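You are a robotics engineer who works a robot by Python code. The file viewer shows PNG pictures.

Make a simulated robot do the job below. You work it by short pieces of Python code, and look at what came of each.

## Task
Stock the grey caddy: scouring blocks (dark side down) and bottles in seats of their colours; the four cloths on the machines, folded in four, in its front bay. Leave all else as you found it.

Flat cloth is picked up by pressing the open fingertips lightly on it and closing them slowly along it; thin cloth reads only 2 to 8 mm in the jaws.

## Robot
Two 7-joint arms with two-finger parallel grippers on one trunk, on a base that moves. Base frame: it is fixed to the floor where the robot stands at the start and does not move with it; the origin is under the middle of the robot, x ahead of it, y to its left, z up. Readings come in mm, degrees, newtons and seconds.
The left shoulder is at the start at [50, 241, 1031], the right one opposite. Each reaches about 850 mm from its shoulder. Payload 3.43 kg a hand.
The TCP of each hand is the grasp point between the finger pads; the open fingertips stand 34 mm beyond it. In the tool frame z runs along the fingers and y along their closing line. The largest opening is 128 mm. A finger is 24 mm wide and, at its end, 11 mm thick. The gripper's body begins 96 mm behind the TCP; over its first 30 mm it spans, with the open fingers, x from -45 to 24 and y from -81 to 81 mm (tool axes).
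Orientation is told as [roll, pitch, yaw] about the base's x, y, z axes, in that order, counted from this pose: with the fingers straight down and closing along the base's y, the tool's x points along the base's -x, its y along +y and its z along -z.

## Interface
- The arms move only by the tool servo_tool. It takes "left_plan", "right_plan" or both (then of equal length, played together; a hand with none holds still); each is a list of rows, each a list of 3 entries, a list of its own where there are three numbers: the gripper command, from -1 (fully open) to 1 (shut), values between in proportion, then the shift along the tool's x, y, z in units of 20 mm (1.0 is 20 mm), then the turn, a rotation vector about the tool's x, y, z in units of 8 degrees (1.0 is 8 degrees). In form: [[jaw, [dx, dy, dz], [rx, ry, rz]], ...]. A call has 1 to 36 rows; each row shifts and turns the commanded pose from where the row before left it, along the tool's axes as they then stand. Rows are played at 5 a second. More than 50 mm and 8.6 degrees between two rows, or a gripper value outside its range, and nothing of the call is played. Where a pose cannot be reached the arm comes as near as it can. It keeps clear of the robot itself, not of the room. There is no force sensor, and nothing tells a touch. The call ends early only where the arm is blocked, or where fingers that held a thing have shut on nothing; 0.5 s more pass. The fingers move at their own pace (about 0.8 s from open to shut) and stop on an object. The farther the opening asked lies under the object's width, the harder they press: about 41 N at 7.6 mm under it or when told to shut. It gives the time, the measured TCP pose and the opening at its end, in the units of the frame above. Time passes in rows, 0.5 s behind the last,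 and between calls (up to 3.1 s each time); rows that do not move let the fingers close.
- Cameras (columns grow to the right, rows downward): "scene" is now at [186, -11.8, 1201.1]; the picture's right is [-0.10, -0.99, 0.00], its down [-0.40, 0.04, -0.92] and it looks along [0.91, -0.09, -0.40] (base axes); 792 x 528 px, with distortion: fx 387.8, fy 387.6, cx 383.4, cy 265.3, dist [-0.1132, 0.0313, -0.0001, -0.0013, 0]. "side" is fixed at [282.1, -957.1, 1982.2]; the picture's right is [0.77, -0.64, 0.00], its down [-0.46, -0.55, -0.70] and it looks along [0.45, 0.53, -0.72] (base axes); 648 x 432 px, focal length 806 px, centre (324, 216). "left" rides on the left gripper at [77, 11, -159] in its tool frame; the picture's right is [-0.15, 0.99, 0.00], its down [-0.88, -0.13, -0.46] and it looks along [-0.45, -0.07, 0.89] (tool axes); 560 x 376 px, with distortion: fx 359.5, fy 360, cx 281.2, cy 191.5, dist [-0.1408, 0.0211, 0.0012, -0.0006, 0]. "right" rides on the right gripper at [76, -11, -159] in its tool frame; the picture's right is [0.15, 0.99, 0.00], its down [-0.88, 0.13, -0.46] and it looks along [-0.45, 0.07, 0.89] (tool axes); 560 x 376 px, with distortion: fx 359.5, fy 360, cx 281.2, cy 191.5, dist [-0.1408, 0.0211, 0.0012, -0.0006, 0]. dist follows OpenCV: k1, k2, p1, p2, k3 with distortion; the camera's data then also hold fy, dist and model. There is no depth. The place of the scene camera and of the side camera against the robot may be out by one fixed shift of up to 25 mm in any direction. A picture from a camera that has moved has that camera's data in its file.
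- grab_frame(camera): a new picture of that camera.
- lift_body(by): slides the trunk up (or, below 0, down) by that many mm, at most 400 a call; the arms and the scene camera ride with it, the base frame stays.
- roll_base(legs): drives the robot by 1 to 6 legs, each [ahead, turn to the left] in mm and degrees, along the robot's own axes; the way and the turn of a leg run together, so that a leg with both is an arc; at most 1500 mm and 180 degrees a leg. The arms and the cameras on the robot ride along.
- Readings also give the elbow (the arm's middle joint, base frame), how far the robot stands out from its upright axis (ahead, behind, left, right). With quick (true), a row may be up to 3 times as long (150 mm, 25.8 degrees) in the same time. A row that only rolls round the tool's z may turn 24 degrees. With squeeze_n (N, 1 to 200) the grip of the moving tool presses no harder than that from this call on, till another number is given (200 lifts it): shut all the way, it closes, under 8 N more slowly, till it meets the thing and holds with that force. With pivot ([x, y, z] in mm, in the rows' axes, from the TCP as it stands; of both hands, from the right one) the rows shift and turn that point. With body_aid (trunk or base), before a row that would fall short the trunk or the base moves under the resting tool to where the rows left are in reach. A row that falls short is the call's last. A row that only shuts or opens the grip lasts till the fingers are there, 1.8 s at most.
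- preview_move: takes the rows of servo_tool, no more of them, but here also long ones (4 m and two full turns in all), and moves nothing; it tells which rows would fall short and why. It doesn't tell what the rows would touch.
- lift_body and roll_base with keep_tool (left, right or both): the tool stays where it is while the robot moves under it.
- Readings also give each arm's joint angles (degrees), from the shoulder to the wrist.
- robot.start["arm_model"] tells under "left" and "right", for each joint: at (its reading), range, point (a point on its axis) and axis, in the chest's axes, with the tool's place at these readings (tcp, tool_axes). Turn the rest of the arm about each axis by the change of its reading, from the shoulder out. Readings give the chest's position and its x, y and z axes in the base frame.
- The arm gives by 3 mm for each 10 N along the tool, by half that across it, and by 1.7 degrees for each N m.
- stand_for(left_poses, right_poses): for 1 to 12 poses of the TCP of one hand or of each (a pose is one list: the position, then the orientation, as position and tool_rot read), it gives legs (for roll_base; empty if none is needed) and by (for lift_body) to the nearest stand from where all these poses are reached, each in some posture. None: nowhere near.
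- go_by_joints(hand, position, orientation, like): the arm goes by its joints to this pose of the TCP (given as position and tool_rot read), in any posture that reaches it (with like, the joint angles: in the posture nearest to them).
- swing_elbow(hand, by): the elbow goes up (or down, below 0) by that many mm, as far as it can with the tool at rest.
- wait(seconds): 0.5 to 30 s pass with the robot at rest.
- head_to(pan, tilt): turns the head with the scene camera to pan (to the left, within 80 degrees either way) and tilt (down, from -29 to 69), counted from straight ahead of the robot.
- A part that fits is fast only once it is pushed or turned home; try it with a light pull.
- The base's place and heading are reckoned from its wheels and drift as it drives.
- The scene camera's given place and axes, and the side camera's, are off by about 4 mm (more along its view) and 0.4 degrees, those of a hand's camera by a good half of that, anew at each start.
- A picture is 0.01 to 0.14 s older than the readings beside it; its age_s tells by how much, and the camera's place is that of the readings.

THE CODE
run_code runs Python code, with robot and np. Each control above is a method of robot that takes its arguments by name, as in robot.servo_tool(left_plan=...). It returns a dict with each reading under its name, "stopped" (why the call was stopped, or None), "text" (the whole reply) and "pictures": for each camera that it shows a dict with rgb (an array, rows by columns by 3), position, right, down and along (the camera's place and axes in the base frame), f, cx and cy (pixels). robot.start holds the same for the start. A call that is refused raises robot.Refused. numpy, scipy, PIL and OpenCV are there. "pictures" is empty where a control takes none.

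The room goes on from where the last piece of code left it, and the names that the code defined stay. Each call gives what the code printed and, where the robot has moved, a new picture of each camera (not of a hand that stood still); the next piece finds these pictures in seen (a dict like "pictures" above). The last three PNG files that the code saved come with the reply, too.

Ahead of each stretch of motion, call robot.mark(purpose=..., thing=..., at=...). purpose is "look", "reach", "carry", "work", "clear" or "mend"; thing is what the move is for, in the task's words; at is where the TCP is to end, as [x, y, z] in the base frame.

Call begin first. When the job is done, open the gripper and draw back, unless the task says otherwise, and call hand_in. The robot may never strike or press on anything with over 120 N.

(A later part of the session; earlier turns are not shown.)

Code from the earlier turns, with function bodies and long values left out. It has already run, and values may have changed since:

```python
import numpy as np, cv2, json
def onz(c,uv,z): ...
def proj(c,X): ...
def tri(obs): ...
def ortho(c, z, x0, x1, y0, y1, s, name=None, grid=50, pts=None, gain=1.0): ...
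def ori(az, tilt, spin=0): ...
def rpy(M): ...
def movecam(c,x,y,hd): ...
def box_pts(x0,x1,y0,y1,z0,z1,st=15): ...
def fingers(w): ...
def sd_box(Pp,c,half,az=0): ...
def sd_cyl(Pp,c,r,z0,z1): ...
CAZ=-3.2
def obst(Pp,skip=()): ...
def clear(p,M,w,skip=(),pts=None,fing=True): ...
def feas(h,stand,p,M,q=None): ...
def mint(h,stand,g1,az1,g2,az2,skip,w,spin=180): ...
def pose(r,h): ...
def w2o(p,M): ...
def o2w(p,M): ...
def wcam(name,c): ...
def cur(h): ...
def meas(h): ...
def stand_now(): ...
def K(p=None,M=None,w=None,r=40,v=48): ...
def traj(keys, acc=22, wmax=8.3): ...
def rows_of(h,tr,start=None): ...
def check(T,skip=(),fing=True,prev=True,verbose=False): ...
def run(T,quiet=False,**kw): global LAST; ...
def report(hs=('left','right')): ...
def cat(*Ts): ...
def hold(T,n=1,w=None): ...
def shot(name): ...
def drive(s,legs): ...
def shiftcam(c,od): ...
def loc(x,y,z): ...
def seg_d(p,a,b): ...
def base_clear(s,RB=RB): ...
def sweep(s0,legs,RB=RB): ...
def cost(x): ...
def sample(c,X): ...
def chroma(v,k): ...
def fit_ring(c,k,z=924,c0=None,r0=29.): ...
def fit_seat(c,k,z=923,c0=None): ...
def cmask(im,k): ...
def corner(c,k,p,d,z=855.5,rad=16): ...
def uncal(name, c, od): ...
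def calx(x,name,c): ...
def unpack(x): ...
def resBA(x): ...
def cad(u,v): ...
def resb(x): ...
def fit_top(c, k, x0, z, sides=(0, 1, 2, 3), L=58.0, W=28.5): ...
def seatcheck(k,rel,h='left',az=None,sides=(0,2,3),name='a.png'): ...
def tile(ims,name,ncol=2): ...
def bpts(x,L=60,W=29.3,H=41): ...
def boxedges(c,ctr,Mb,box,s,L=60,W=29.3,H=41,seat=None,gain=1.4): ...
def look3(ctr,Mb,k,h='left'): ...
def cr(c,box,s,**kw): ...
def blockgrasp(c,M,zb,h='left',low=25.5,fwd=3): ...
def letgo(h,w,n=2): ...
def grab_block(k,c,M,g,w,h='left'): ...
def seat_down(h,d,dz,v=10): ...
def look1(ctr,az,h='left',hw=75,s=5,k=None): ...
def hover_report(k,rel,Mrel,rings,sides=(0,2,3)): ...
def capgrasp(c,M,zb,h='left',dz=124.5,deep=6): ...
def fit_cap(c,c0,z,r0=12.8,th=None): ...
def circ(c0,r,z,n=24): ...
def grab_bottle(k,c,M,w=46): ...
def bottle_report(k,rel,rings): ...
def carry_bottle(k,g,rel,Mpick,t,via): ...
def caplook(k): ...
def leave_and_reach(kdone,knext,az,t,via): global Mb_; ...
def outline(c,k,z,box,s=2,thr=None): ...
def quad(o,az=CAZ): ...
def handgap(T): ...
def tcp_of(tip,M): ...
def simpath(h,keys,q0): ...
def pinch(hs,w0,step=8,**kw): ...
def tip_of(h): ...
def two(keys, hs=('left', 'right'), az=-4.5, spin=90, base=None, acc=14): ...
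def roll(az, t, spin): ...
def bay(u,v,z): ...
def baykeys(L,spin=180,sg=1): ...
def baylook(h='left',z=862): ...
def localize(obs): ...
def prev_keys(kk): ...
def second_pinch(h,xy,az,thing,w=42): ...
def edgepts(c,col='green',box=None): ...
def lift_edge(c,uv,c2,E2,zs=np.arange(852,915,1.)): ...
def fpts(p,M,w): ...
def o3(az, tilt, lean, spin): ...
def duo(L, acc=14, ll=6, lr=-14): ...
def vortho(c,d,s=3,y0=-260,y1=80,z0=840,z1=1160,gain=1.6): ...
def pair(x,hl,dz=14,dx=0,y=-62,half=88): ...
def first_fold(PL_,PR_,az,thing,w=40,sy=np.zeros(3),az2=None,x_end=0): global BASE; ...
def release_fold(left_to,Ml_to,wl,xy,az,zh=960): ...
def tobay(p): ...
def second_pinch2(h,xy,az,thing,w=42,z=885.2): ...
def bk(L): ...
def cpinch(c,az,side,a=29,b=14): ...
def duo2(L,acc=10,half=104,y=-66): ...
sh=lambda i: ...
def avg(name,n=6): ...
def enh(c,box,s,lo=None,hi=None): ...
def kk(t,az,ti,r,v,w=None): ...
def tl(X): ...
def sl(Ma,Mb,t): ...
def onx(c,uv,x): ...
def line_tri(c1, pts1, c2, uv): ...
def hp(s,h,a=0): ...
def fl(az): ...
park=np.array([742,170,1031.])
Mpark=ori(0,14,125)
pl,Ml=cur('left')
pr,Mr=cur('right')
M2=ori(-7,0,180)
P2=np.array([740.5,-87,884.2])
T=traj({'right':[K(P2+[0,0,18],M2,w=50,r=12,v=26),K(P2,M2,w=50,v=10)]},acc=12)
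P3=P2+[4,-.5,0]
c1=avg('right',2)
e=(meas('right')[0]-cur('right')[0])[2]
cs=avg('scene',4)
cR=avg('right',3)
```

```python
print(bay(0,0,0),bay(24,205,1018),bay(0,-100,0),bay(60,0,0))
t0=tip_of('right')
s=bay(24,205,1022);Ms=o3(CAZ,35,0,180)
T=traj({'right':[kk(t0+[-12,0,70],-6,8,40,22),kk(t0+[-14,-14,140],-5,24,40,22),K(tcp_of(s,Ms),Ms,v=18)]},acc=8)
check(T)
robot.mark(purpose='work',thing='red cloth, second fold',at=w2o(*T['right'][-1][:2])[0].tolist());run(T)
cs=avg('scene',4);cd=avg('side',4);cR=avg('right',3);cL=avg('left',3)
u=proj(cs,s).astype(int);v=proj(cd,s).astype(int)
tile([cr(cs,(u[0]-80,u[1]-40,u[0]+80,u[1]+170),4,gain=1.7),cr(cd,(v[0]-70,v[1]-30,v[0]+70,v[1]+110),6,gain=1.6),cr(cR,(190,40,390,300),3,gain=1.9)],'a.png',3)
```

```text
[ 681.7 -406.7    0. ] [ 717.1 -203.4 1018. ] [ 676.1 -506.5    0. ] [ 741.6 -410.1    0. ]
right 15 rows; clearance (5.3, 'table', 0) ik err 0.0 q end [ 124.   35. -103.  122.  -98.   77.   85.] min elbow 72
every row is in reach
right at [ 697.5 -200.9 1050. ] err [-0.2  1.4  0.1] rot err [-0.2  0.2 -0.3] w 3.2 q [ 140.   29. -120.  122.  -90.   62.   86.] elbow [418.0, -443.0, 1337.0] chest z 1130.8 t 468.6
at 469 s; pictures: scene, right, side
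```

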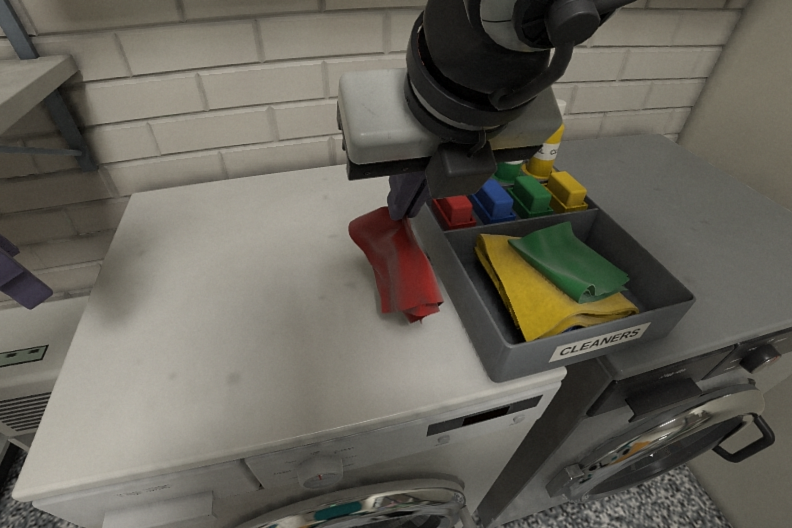

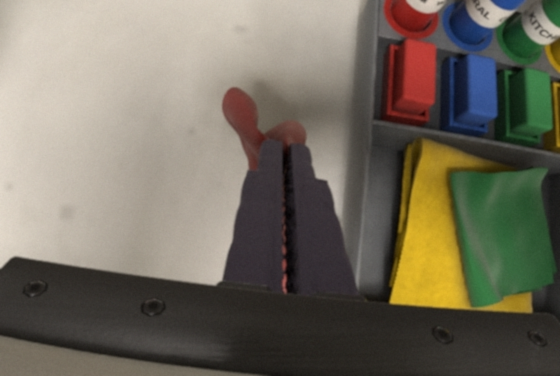

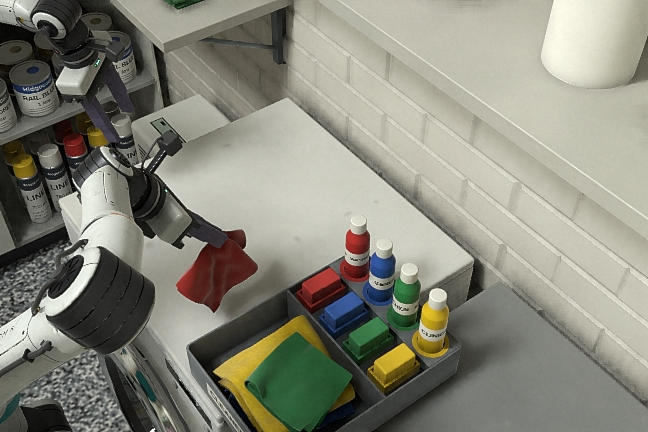

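View /workdir/runs/start0/a.png

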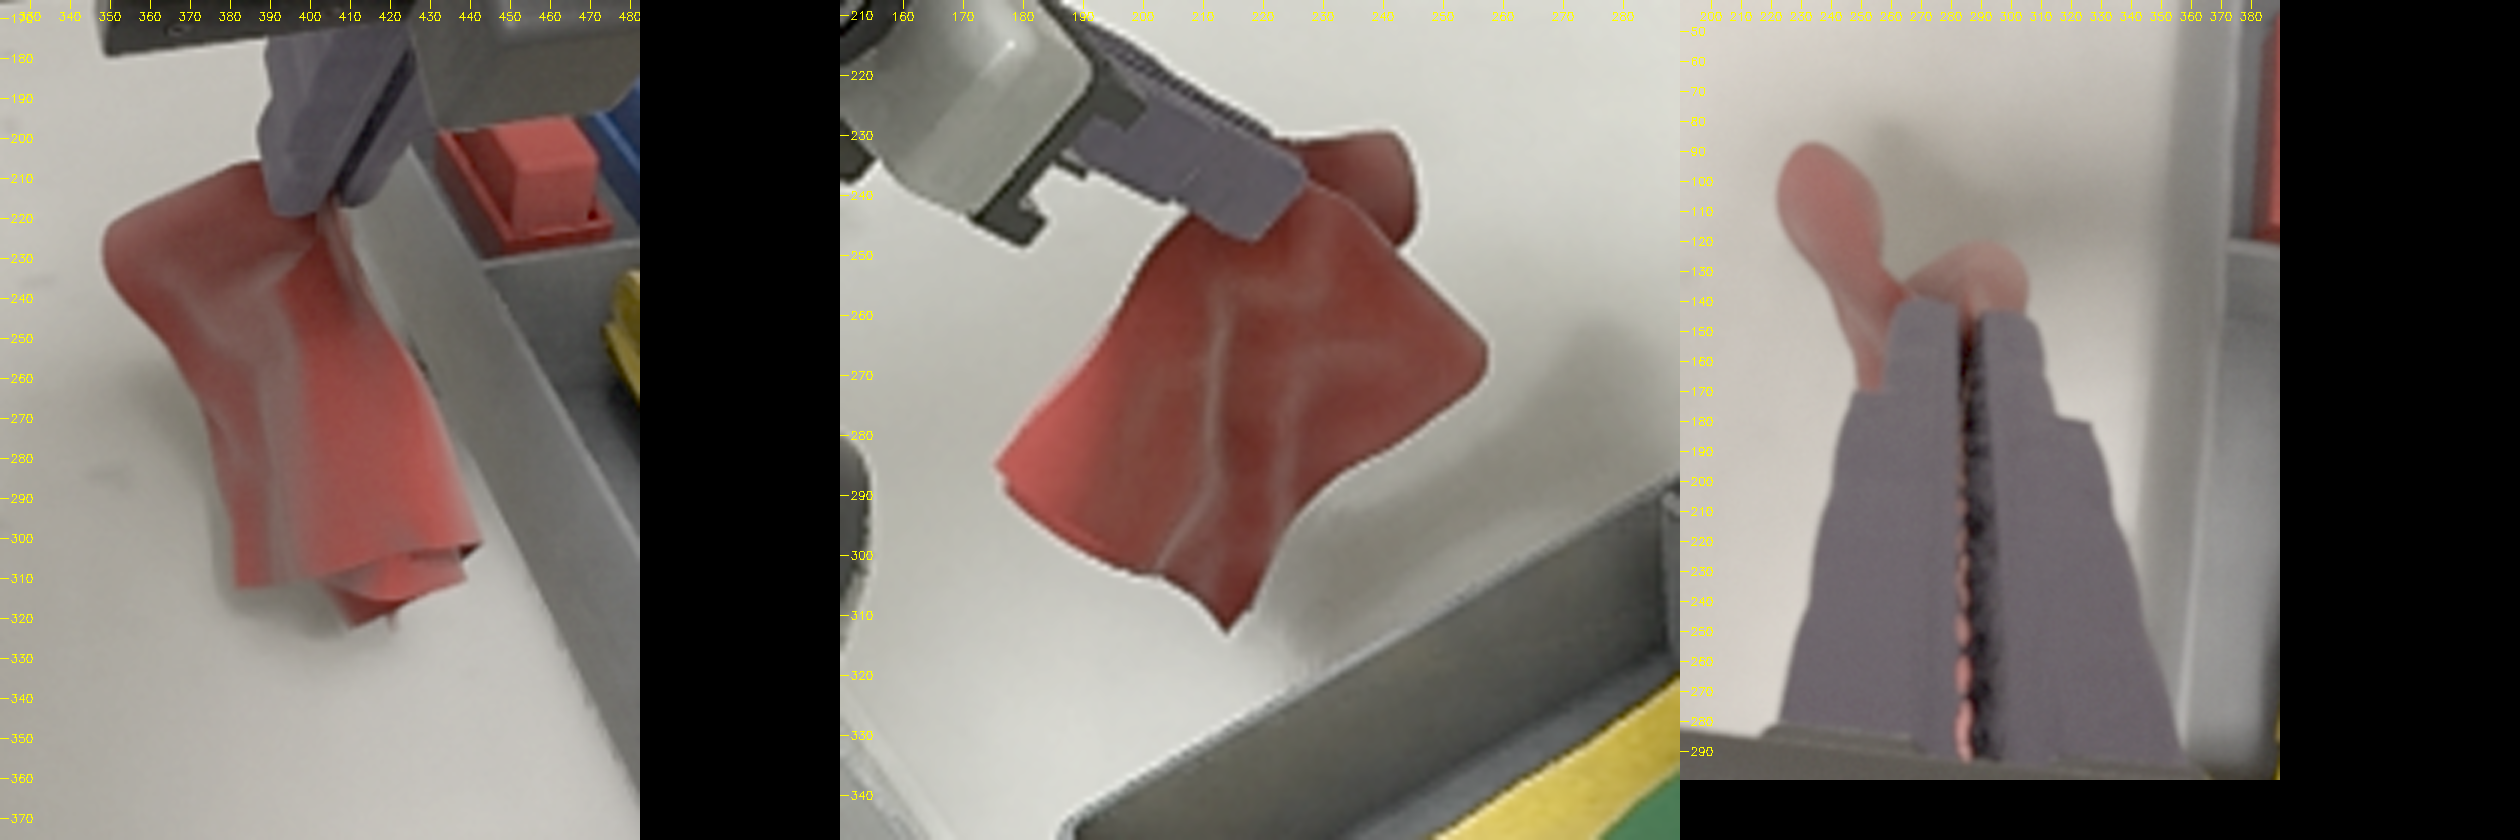

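```python
cs=avg('scene',6);cd=avg('side',8);cR=avg('right',4)
tp=tip_of('right')
for nm,obs in [('2nd fold end',[(cs,(442,301)),(cd,(175.5,285))]),('inner end',[(cs,(438.5,310)),(cd,(177,289))]),('low corner',[(cs,(421,323)),(cd,(214,313))]),('left hem',[(cs,(352,221)),(cd,(243,231)),(cR,(234,88))]),('right hem',[(cd,(257.5,266)),(cR,(297,122))])]:
    X,e=tri(obs);print(nm,X,e,tobay(X),(X-tp).round())
for uv in [(381,312),(410,322)]:print([ (z,onz(cs,uv,z).round()) for z in (875,890,905)])
tile([cr(cs,(430,195,710,390),4,gain=1.4),cr(cd,(180,285,410,432),4,gain=1.4)],'a.png',2)
```

```text
2nd fold end [ 622.9 -208.   982.6] [array([-1.1, -1.8]), array([-0.6,  1.1])] [-70. 195. 983.] [-94.  -5. -39.]
inner end [ 624.5 -206.5  969.4] [array([-1.3, -2.1]), array([-0.7,  1.3])] [-68. 197. 969.] [-93.  -3. -53.]
low corner [ 678.1 -218.3  877.3] [array([0. , 0.1]), array([ 0. , -0.1])] [-14. 188. 877.] [ -39.  -15. -145.]
left hem [ 783.2 -165.5  964.1] [array([1.1, 0.8]), array([-0.3, -0.2]), array([-0.8, -1.6])] [ 88. 247. 964.] [ 66.  38. -58.]
right hem [ 771.4 -219.5  929.5] [array([-0.1,  0.1]), array([ 0.1, -0.3])] [ 79. 192. 930.] [ 54. -16. -92.]
[(875, array([ 711., -178.,  875.])), (890, array([ 699., -174.,  890.])), (905, array([ 687., -171.,  905.]))]
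[(875, array([ 685., -207.,  875.])), (890, array([ 674., -202.,  890.])), (905, array([ 663., -197.,  905.]))]
at 469 s; pictures: none, as the robot has not moved
```

```python
keys=bk([(20,130,998,35,-6,40,22),(22,88,984,33,-12,30,20),(26,50,968,26,-17,30,18),(32,0,960,16,-20,30,18),(36,-50,946,4,-22,30,16)])
Me=o3(CAZ+8,-5,-24,180);keys.append(K(tcp_of(bay(37,-92,922),Me),Me,v=12))
T=traj({'right':keys},acc=10);check(T)
robot.mark(purpose='carry',thing='red cloth',at=w2o(*T['right'][-1][:2])[0].tolist());run(T)
cs=avg('scene',4);cd=avg('side',4);cR=avg('right',3)
tile([cr(cs,(430,195,710,390),3.4,gain=1.4),cr(cd,(180,285,410,432),4,gain=1.4)],'a.png',2)
```

```text
right 24 rows; clearance (18.7, 'caddyR', 23) ik err 0.0 q end [ 98.  49. -98.  47. -63. 102. -11.] min elbow 47
every row is in reach
right at [ 716.  -512.5  954. ] err [-1.4  1.7  1.1] rot err [-0.2 -0.  -0.3] w 3.2 q [ 107.   48. -120.   48.  -48.   96.  -14.] elbow [432.0, -529.0, 1187.0] chest z 1131.0 t 474.7
at 475 s; pictures: scene, right, side, a.png
```

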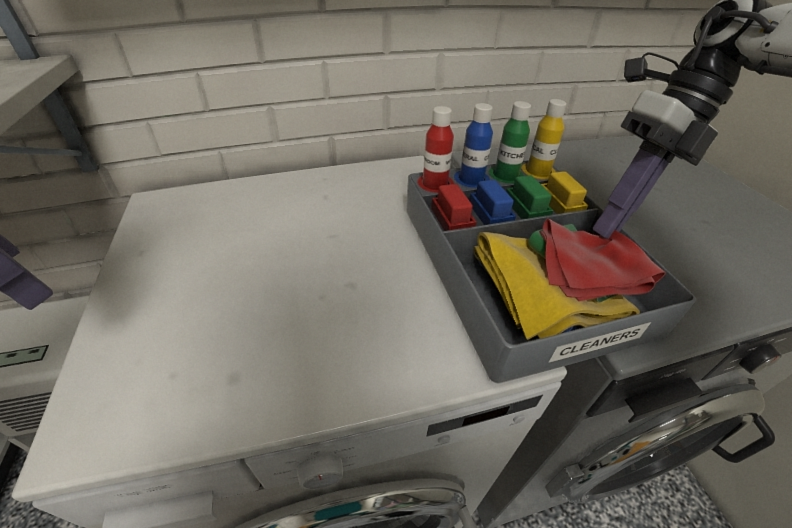

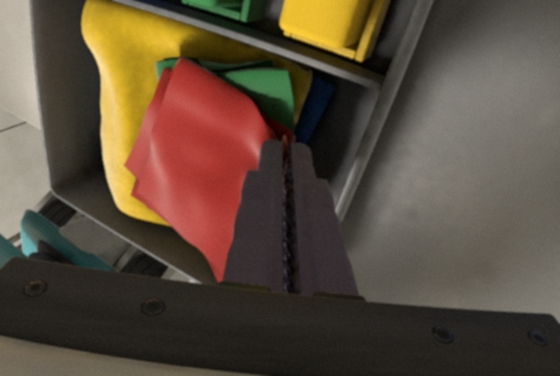

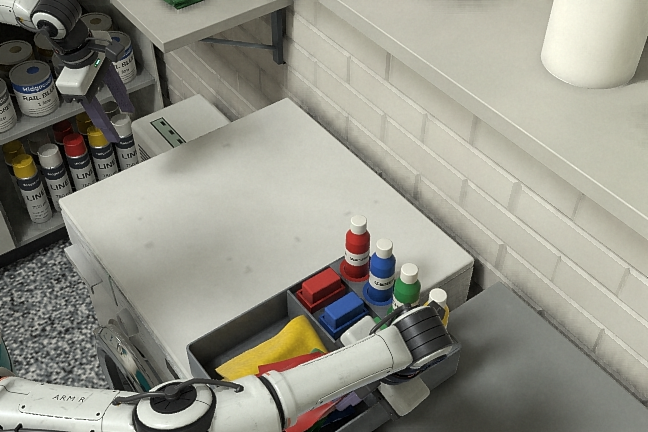

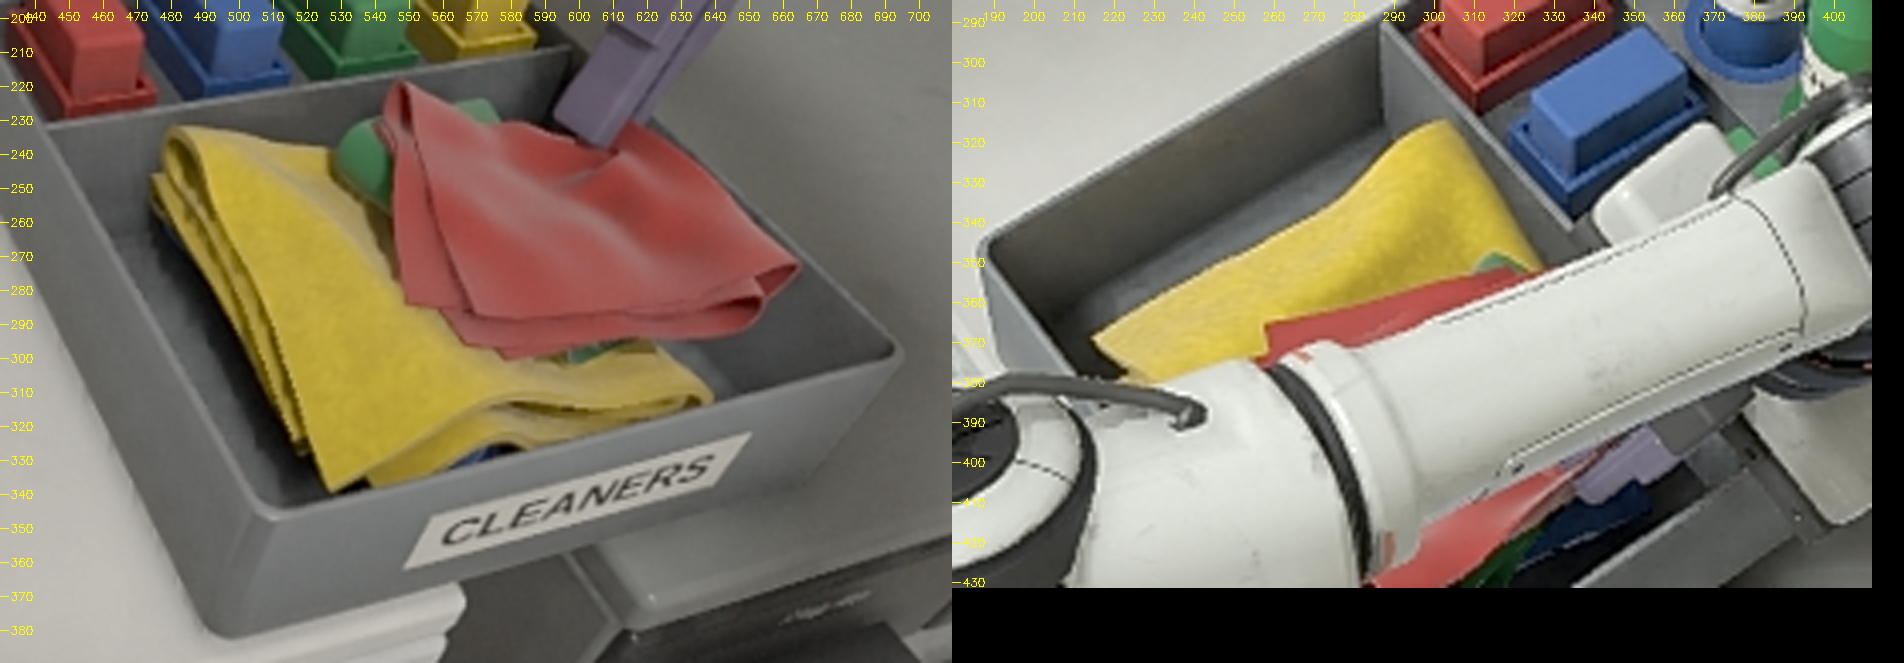

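```python
cs=avg('scene',8);cR=avg('right',8);cd=avg('side',6)
tile([cr(cs,(500,205,680,320),6,gain=1.5),cr(cR,(100,30,345,295),3.6,gain=1.6)],'a.png',2)
for nm,obs in [('top hem',[(cs,(548,219)),(cR,(183,58))]),('top corner',[(cs,(568,288)),(cR,(139,162))]),('corner2',[(cs,(549,284)),(cR,(126,164))]),('corner3',[(cs,(578,300)),(cR,(132,194))]),('fold end',[(cs,(664,273)),(cR,(222,285))]),('green hem',[(cs,(571,225)),(cR,(288,70))]),('green left',[(cs,(528,238)),(cR,(157,62))])]:
    X,e=tri(obs);print(nm,tobay(X),e)
```

```text
top hem [ 74. -23. 932.] [array([0.1, 0. ]), array([-0.1, -0.2])]
top corner [-29.  17. 914.] [array([-6.9, -2.6]), array([5.1, 9.8])]
corner2 [-27.  33. 918.] [array([0.7, 0.3]), array([-0.6, -1. ])]
corner3 [-56.  20. 920.] [array([-5.1, -1.6]), array([3.1, 6.5])]
fold end [-66. -83. 946.] [array([-5.4,  0.3]), array([1.9, 7.8])]
green hem [ 81. -75. 908.] [array([0.3, 0.1]), array([-0.4, -0.7])]
green left [ 60.  11. 915.] [array([0.9, 0.5]), array([-1.3, -1.9])]
at 475 s; pictures: none, as the robot has not moved
```

View /workdir/runs/start0/a.png

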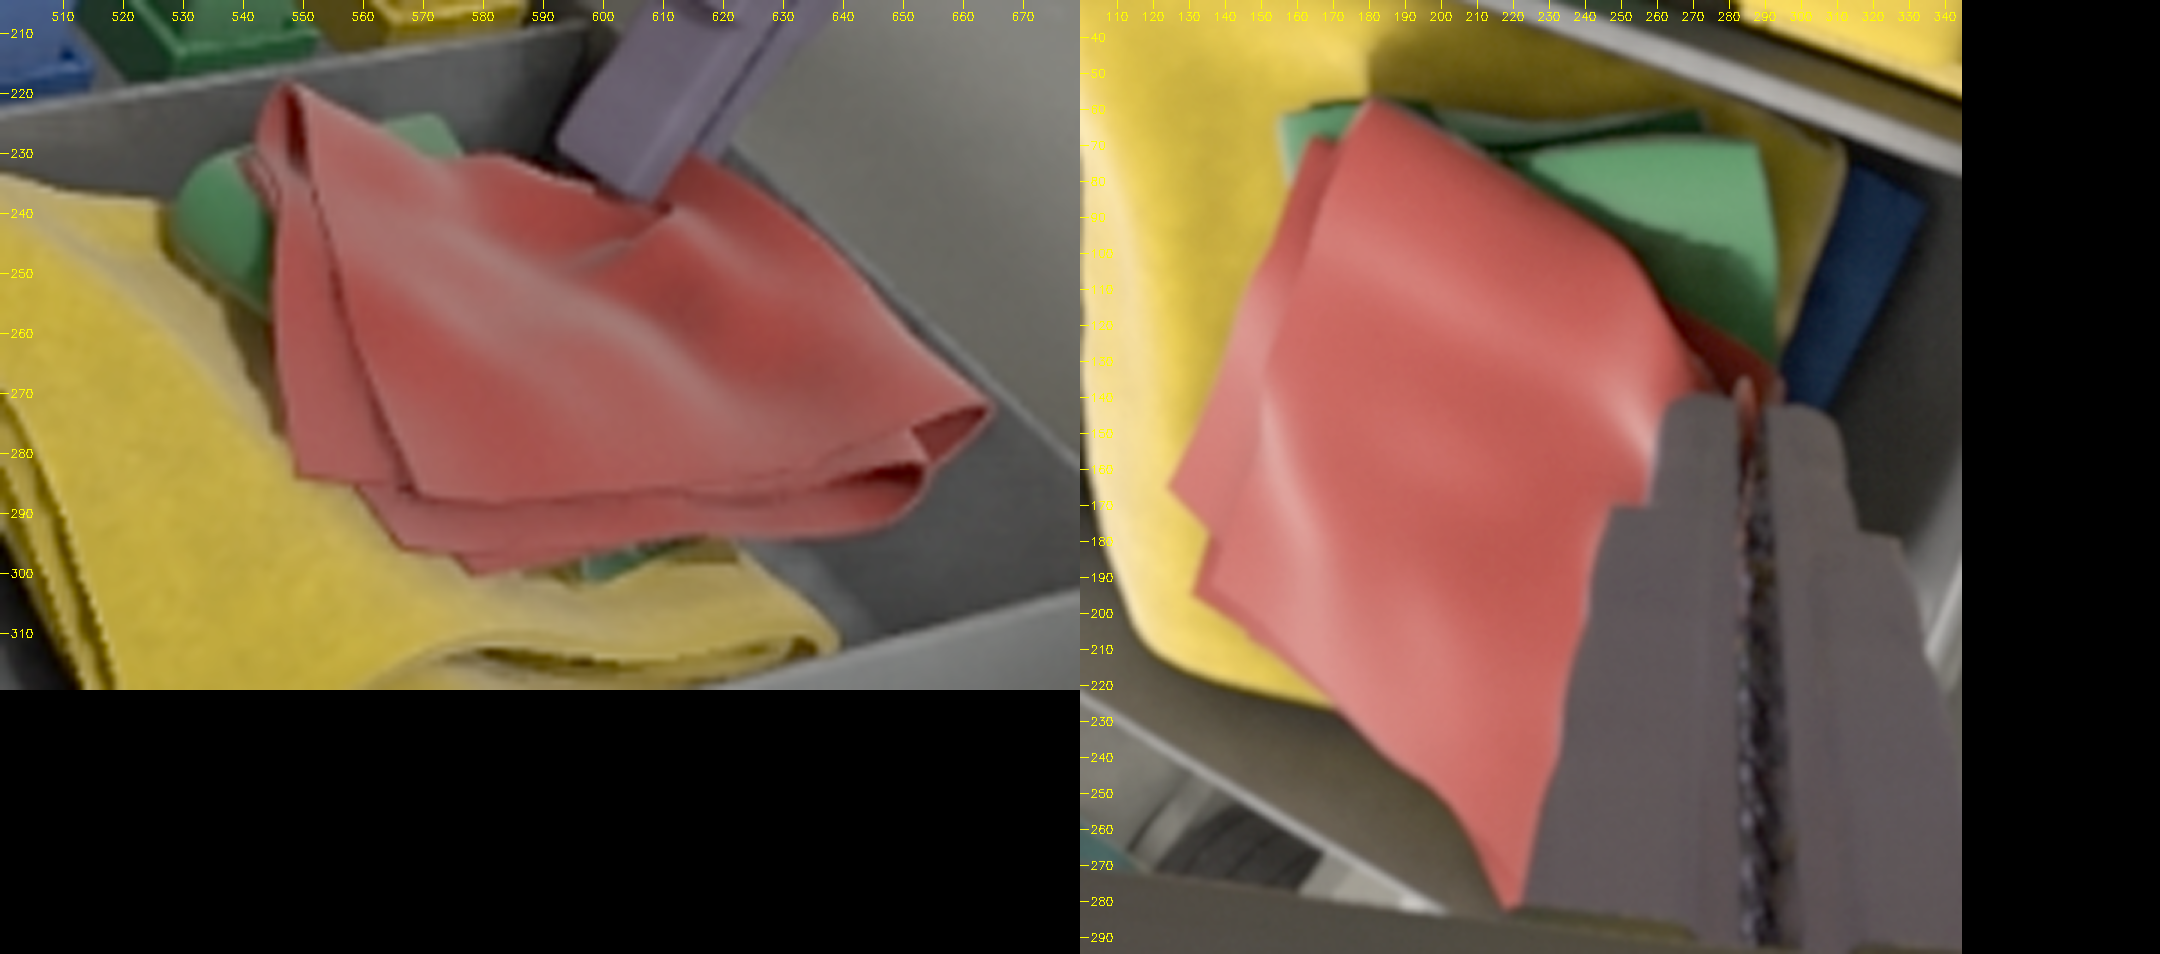

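```python
keys=bk([(34,-80,965,6,-20,30,18),(26,-40,1022,22,-10,40,22),(22,12,1066,33,-2,40,22),(22,90,1088,35,0,50,24),(24,205,1075,35,0,0,22)])
T=traj({'right':keys},acc=8);check(T)
robot.mark(purpose='mend',thing='green cloth, uncover its turned edge',at=w2o(*T['right'][-1][:2])[0].tolist());run(T)
cs=avg('scene',6);cd=avg('side',6);cR=avg('right',4)
tile([cr(cs,(480,205,660,335),5,gain=1.5),cr(cd,(215,315,375,432),6,gain=1.4)],'a.png',2)
tile([cr(cR,(390,130,560,320),5,gain=1.6),cr(cs,(330,130,470,290),5,gain=1.6)],'b.png',2)
```

```text
right 24 rows; clearance (21.5, 'caddyR', 0) ik err 0.0 q end [122.  35. -92. 117. -93.  86.  79.] min elbow 50
every row is in reach
right at [ 697.6 -200.5 1102.9] err [-0.1  1.8  0. ] rot err [ 0.3  0.2 -0.1] w 3.2 q [ 140.   32. -112.  117.  -84.   69.   79.] elbow [408.0, -454.0, 1337.0] chest z 1131.6 t 479.9
at 481 s; pictures: scene, right, side, a.png, b.png
```

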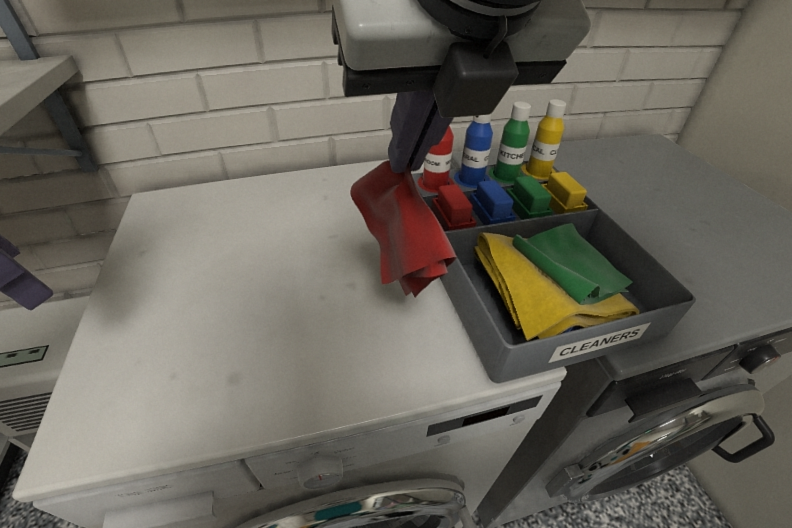

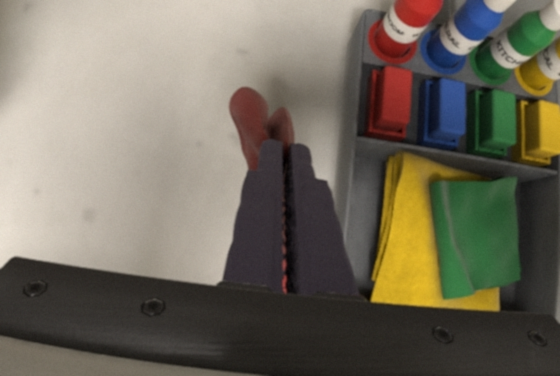

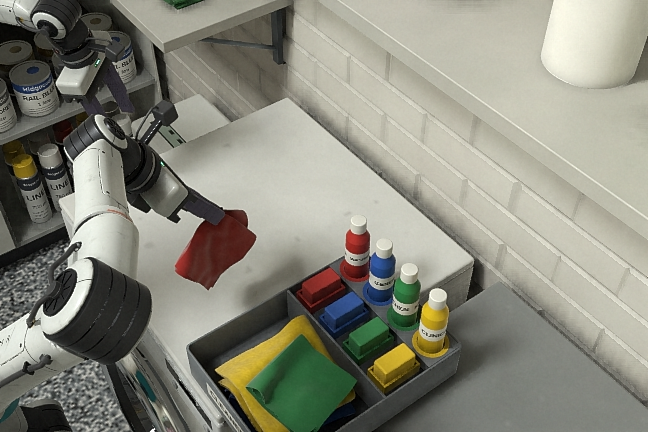

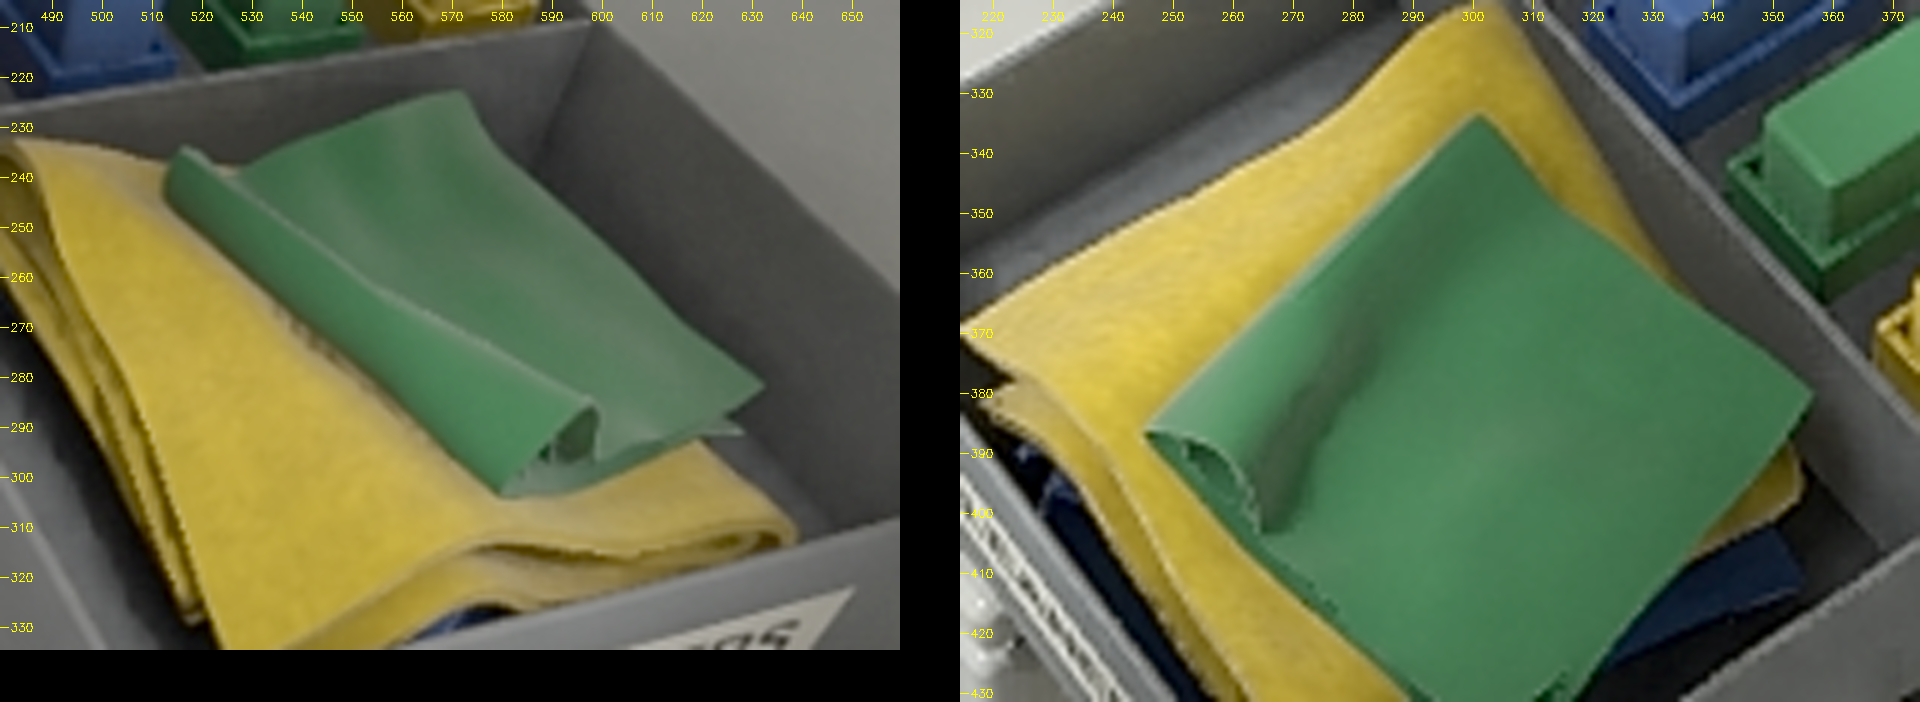

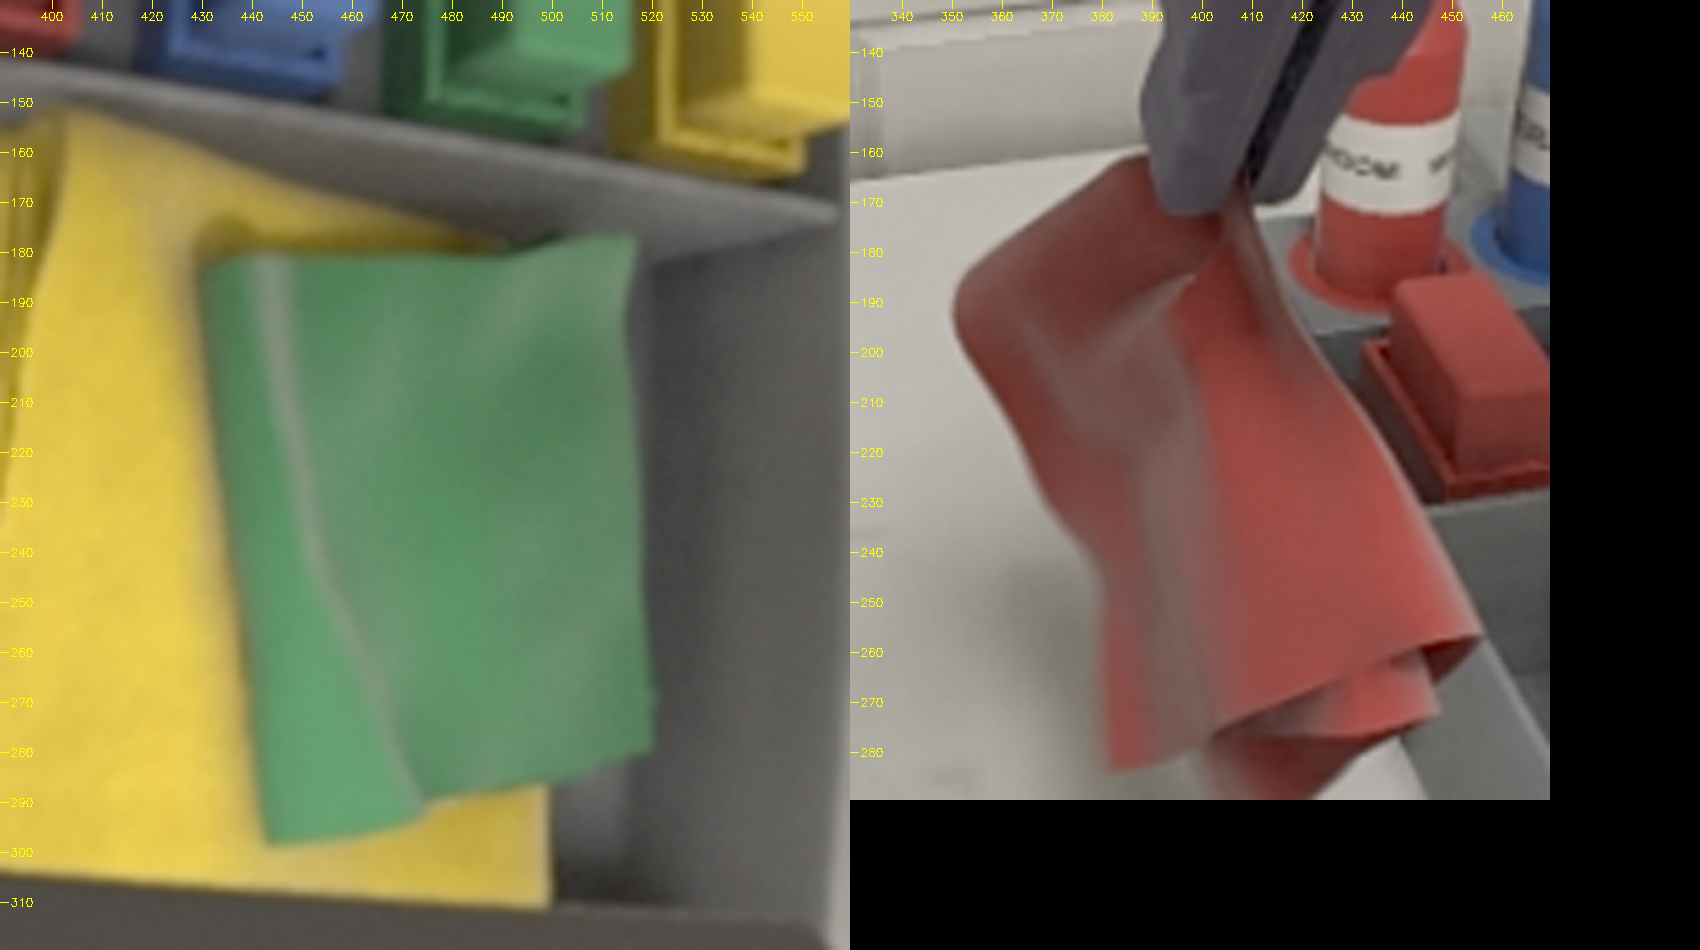

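```python
for nm,obs in [('green closed corner',[(cs,(516,234)),(cd,(301,333.5)),(cR,(431,181))]),('green loop top',[(cs,(597,286)),(cd,(257,387))]),('green loop left',[(cs,(580,303)),(cd,(245,386.5)),(cR,(443,299))]),('green hem',[(cs,(571,223)),(cd,(356.5,380)),(cR,(517,177))]),('green corner',[(cs,(632,281.5)),(cR,(520,279))])]:
    X,e=tri(obs);print(nm,tobay(X),e)
keys=bk([(22,110,1100,35,0,50,34),(22,-130,1100,35,0,50,34),(22,-176,1062,35,0,30,18),(22,-166,1024,35,2,24,16),(22,-105,1008,34,9,30,18),(26,-55,990,27,15,30,18),(31,-10,968,16,20,30,16),(35,25,946,5,23,20,14)])
Me=o3(CAZ-8,-5,24,180);keys.append(K(tcp_of(bay(37,48,927),Me),Me,v=11))
T=traj({'right':keys},acc=7);check(T)
print(robot.preview_move(right_plan=rows_of('right',T['right'][:36])[0])['text'][:300])
```

```text
green closed corner [ 58.  37. 928.] [array([-1.1,  1.2]), array([-0.4, -0.3]), array([ 2.4, -0.4])]
green loop top [-55.  -7. 935.] [array([-0.7, -1. ]), array([-0.5,  0.8])]
green loop left [-63.  13. 920.] [array([ 1.1, -0.5]), array([-0.2,  0.2]), array([-1.2, -0.7])]
green hem [ 81. -75. 914.] [array([ 1.4, -0.8]), array([0. , 0.1]), array([-2. , -0.4])]
green corner [-36. -97. 900.] [array([ 1.3, -0.5]), array([-1.5, -0.6])]
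right 40 rows; clearance (40.4, 'caddyback', 39) ik err 0.0 q end [ 108.   25. -112.   78.  -81.  102.   51.] min elbow 78
every row is in reach
at 481 s; pictures: scene, side
```

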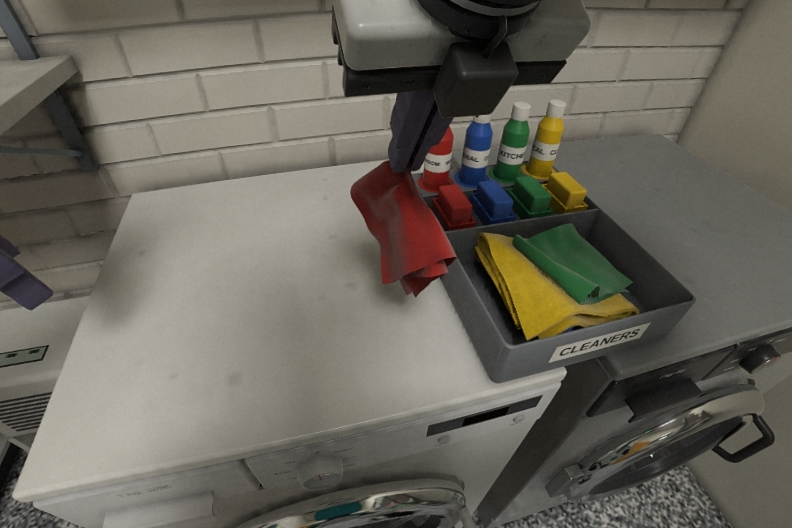

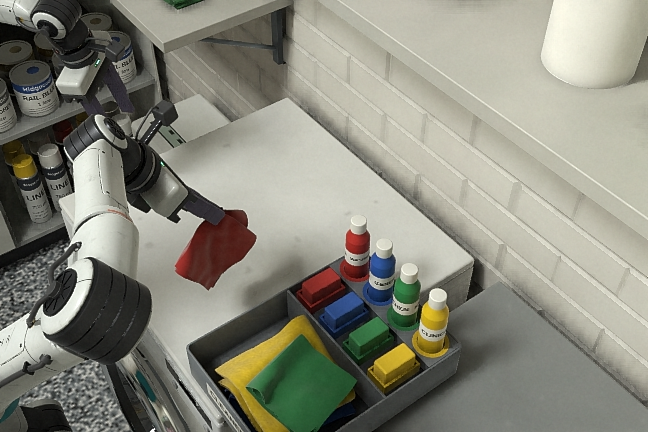

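```python
T=traj({'right':keys[:6]},acc=7);print(len(T['right']))
robot.mark(purpose='carry',thing='red cloth',at=w2o(keys[-1]['p'],keys[-1]['M'])[0].tolist());run(T)
cs=avg('scene',4);cd=avg('side',4);cR=avg('right',3)
tile([cr(cs,(480,130,720,335),4,gain=1.5),cr(cR,(150,20,450,300),3,gain=1.6)],'a.png',2)
```

```text
25
right at [ 689.1 -451.9 1019.8] err [-1.1  1.5  0.5] rot err [ 0.1 -0.1  0.1] w 3.2 q [ 133.   63. -123.  118. -101.   80.   52.] elbow [334.0, -567.0, 1230.0] chest z 1131.0 t 486.7
at 487 s; pictures: scene, right, side, a.png
```

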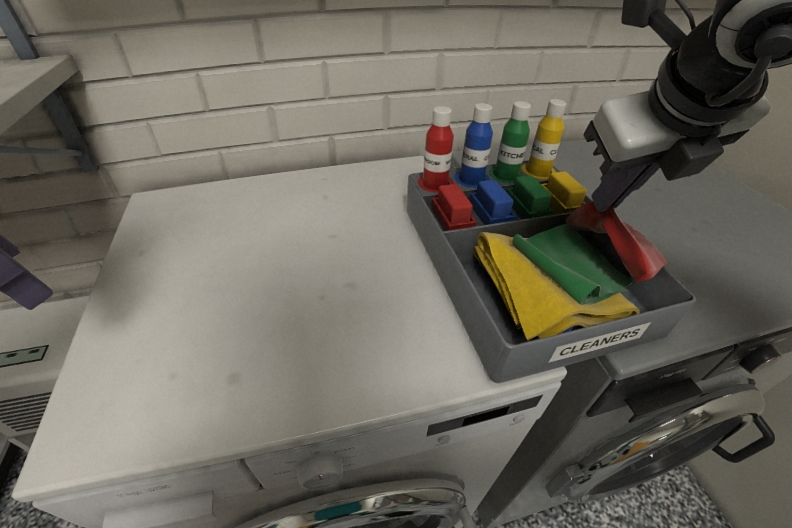

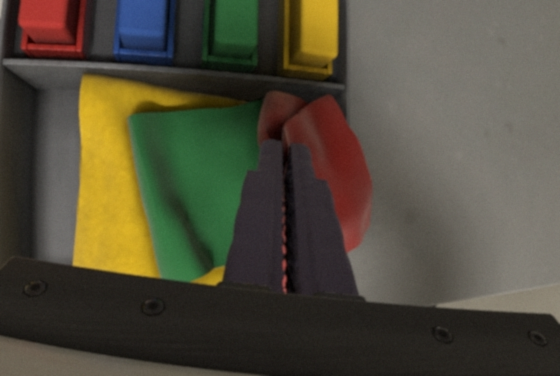

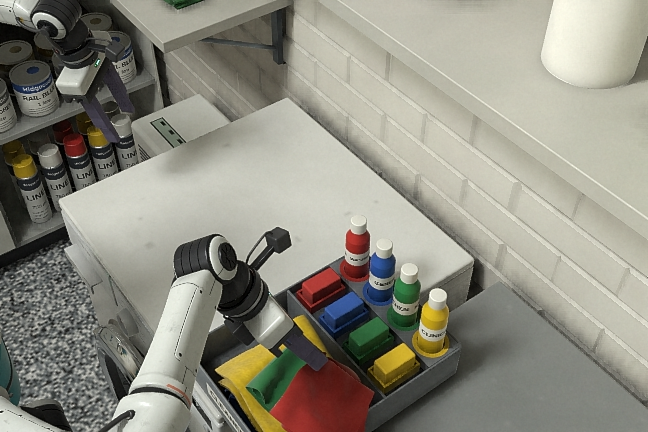

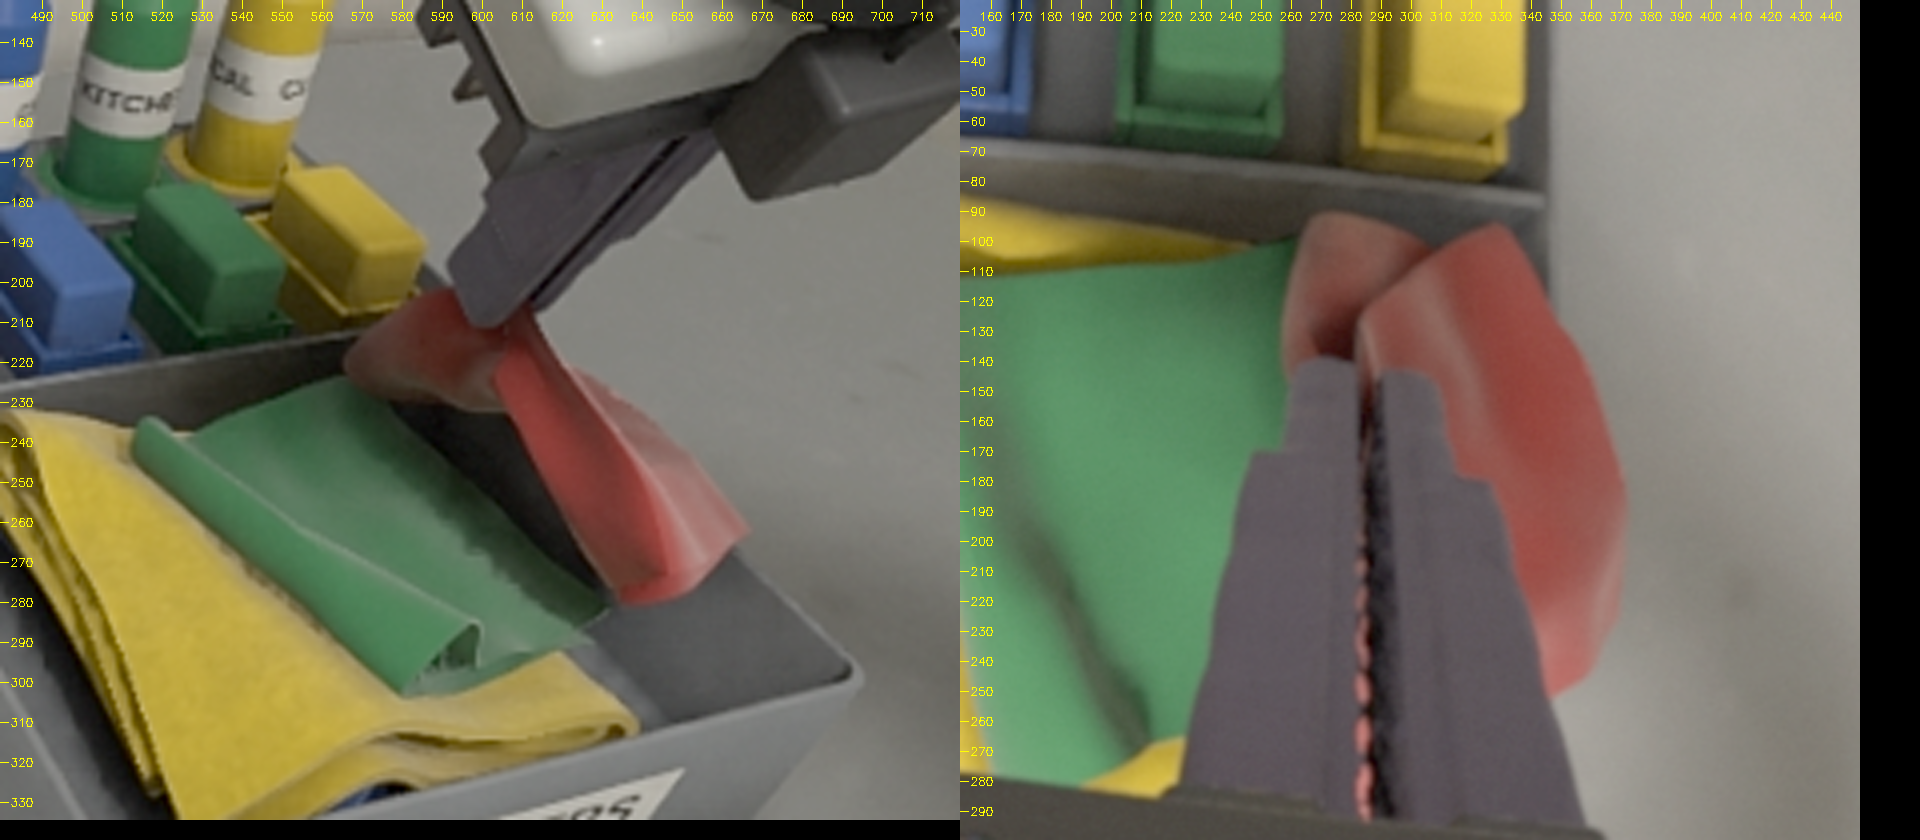

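```python
cs=avg('scene',8);cd=avg('side',8);cR=avg('right',6)
tile([cr(cs,(545,195,625,255),10,gain=1.9),cr(cd,(310,345,390,432),8,gain=1.6),cr(cR,(230,70,350,160),6,gain=1.9)],'a.png',3)
for obs in [[(cs,(566,220)),(cR,(270,91))],[(cs,(571,214)),(cR,(280,91))]]:
    X,e=tri(obs);print(tobay(X),e,proj(cd,X))
print(proj(cR,bay(81,-75,914)),proj(cs,bay(81,-75,914)),proj(cd,bay(81,-75,914)))
```

```text
[ 84. -65. 916.] [array([0.3, 0.1]), array([-0.3, -0.4])] [354.2 373.8]
[ 82. -70. 927.] [array([0.8, 0.2]), array([-1.1, -1.2])] [355.4 372.3]
[280.4  96.1] [572.4 221.7] [356.6 380. ]
at 487 s; pictures: none, as the robot has not moved
```

View /workdir/runs/start0/a.png

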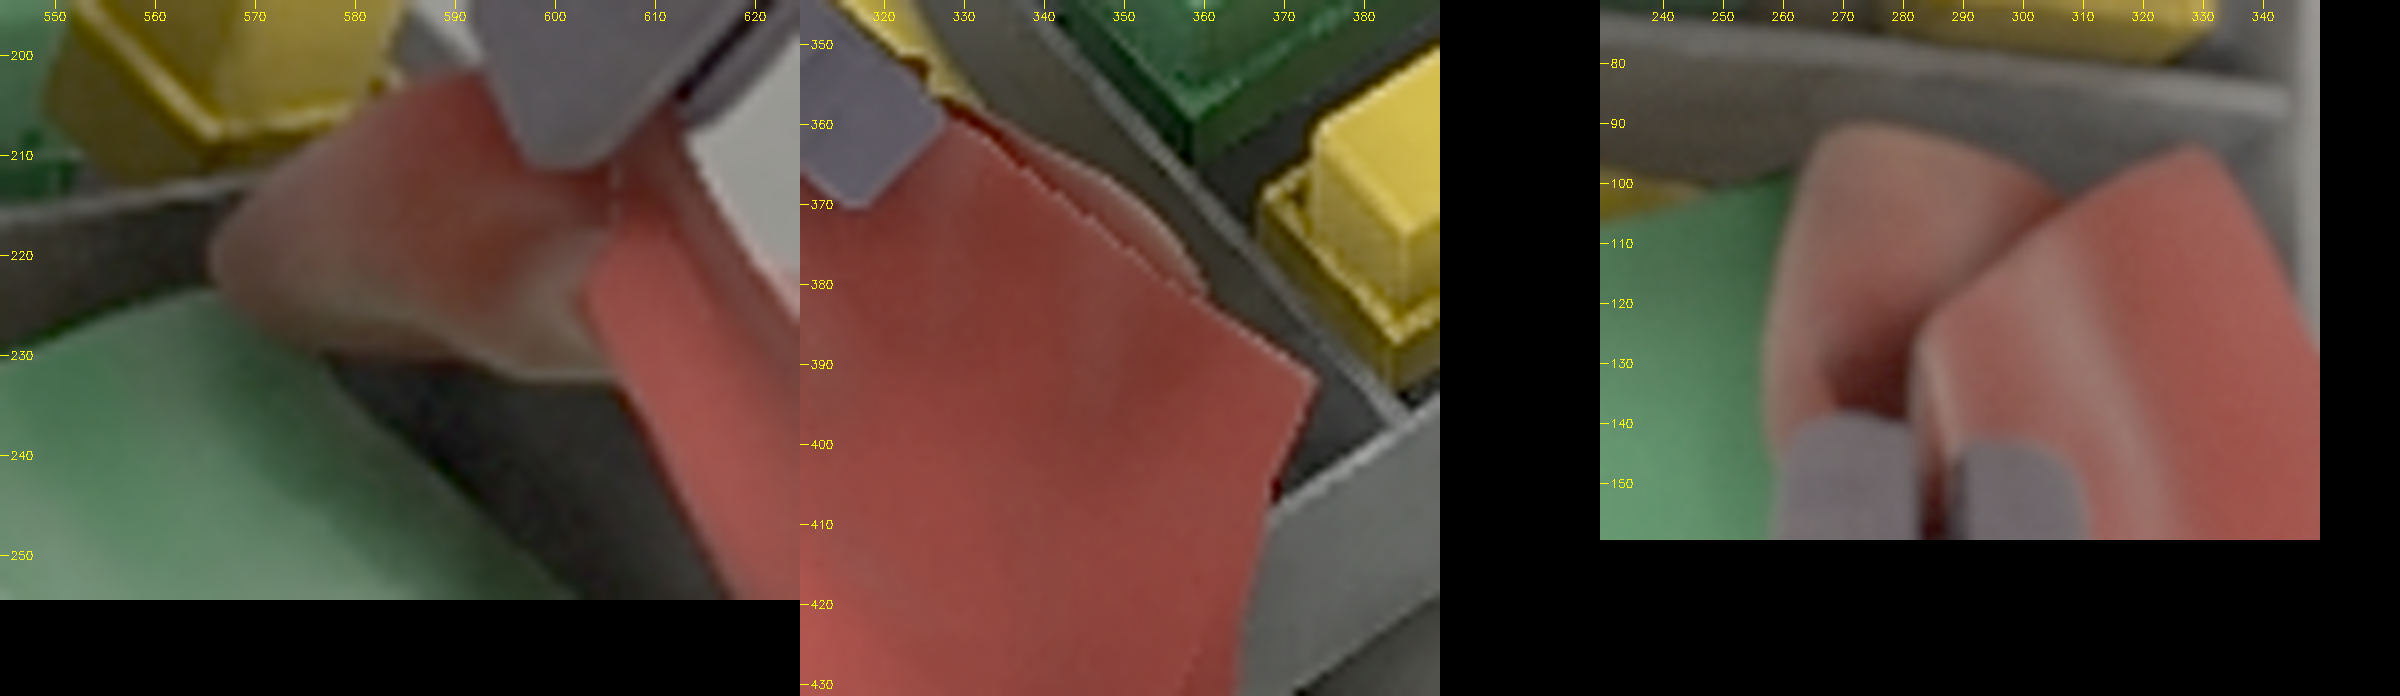

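```python
keys=bk([(28,-22,984,20,18,24,16),(32,6,964,12,21,24,15),(35,30,944,4,23,18,13)])
keys.append(K(tcp_of(bay(37,50,927),Me),Me,v=11))
T=traj({'right':keys},acc=7);check(T)
run(T)
cs=avg('scene',6);cd=avg('side',6);cR=avg('right',4)
tile([cr(cs,(460,185,700,345),4,gain=1.5),cr(cd,(200,290,410,432),4.6,gain=1.4)],'a.png',2)
tile([cr(cR,(170,40,520,310),3.5,gain=1.6)],'b.png',1)
```

```text
right 17 rows; clearance (40.4, 'caddyback', 16) ik err 0.0 q end [ 110.   24. -114.   77.  -80.  101.   51.] min elbow 77
every row is in reach
right at [ 726.5 -343.8  958. ] err [-0.3  2.   0.1] rot err [-0.2  0.2  0. ] w 3.2 q [ 114.   22. -120.   77.  -75.   98.   50.] elbow [507.0, -419.0, 1238.0] chest z 1130.0 t 490.6
at 491 s; pictures: scene, right, side, a.png, b.png
```

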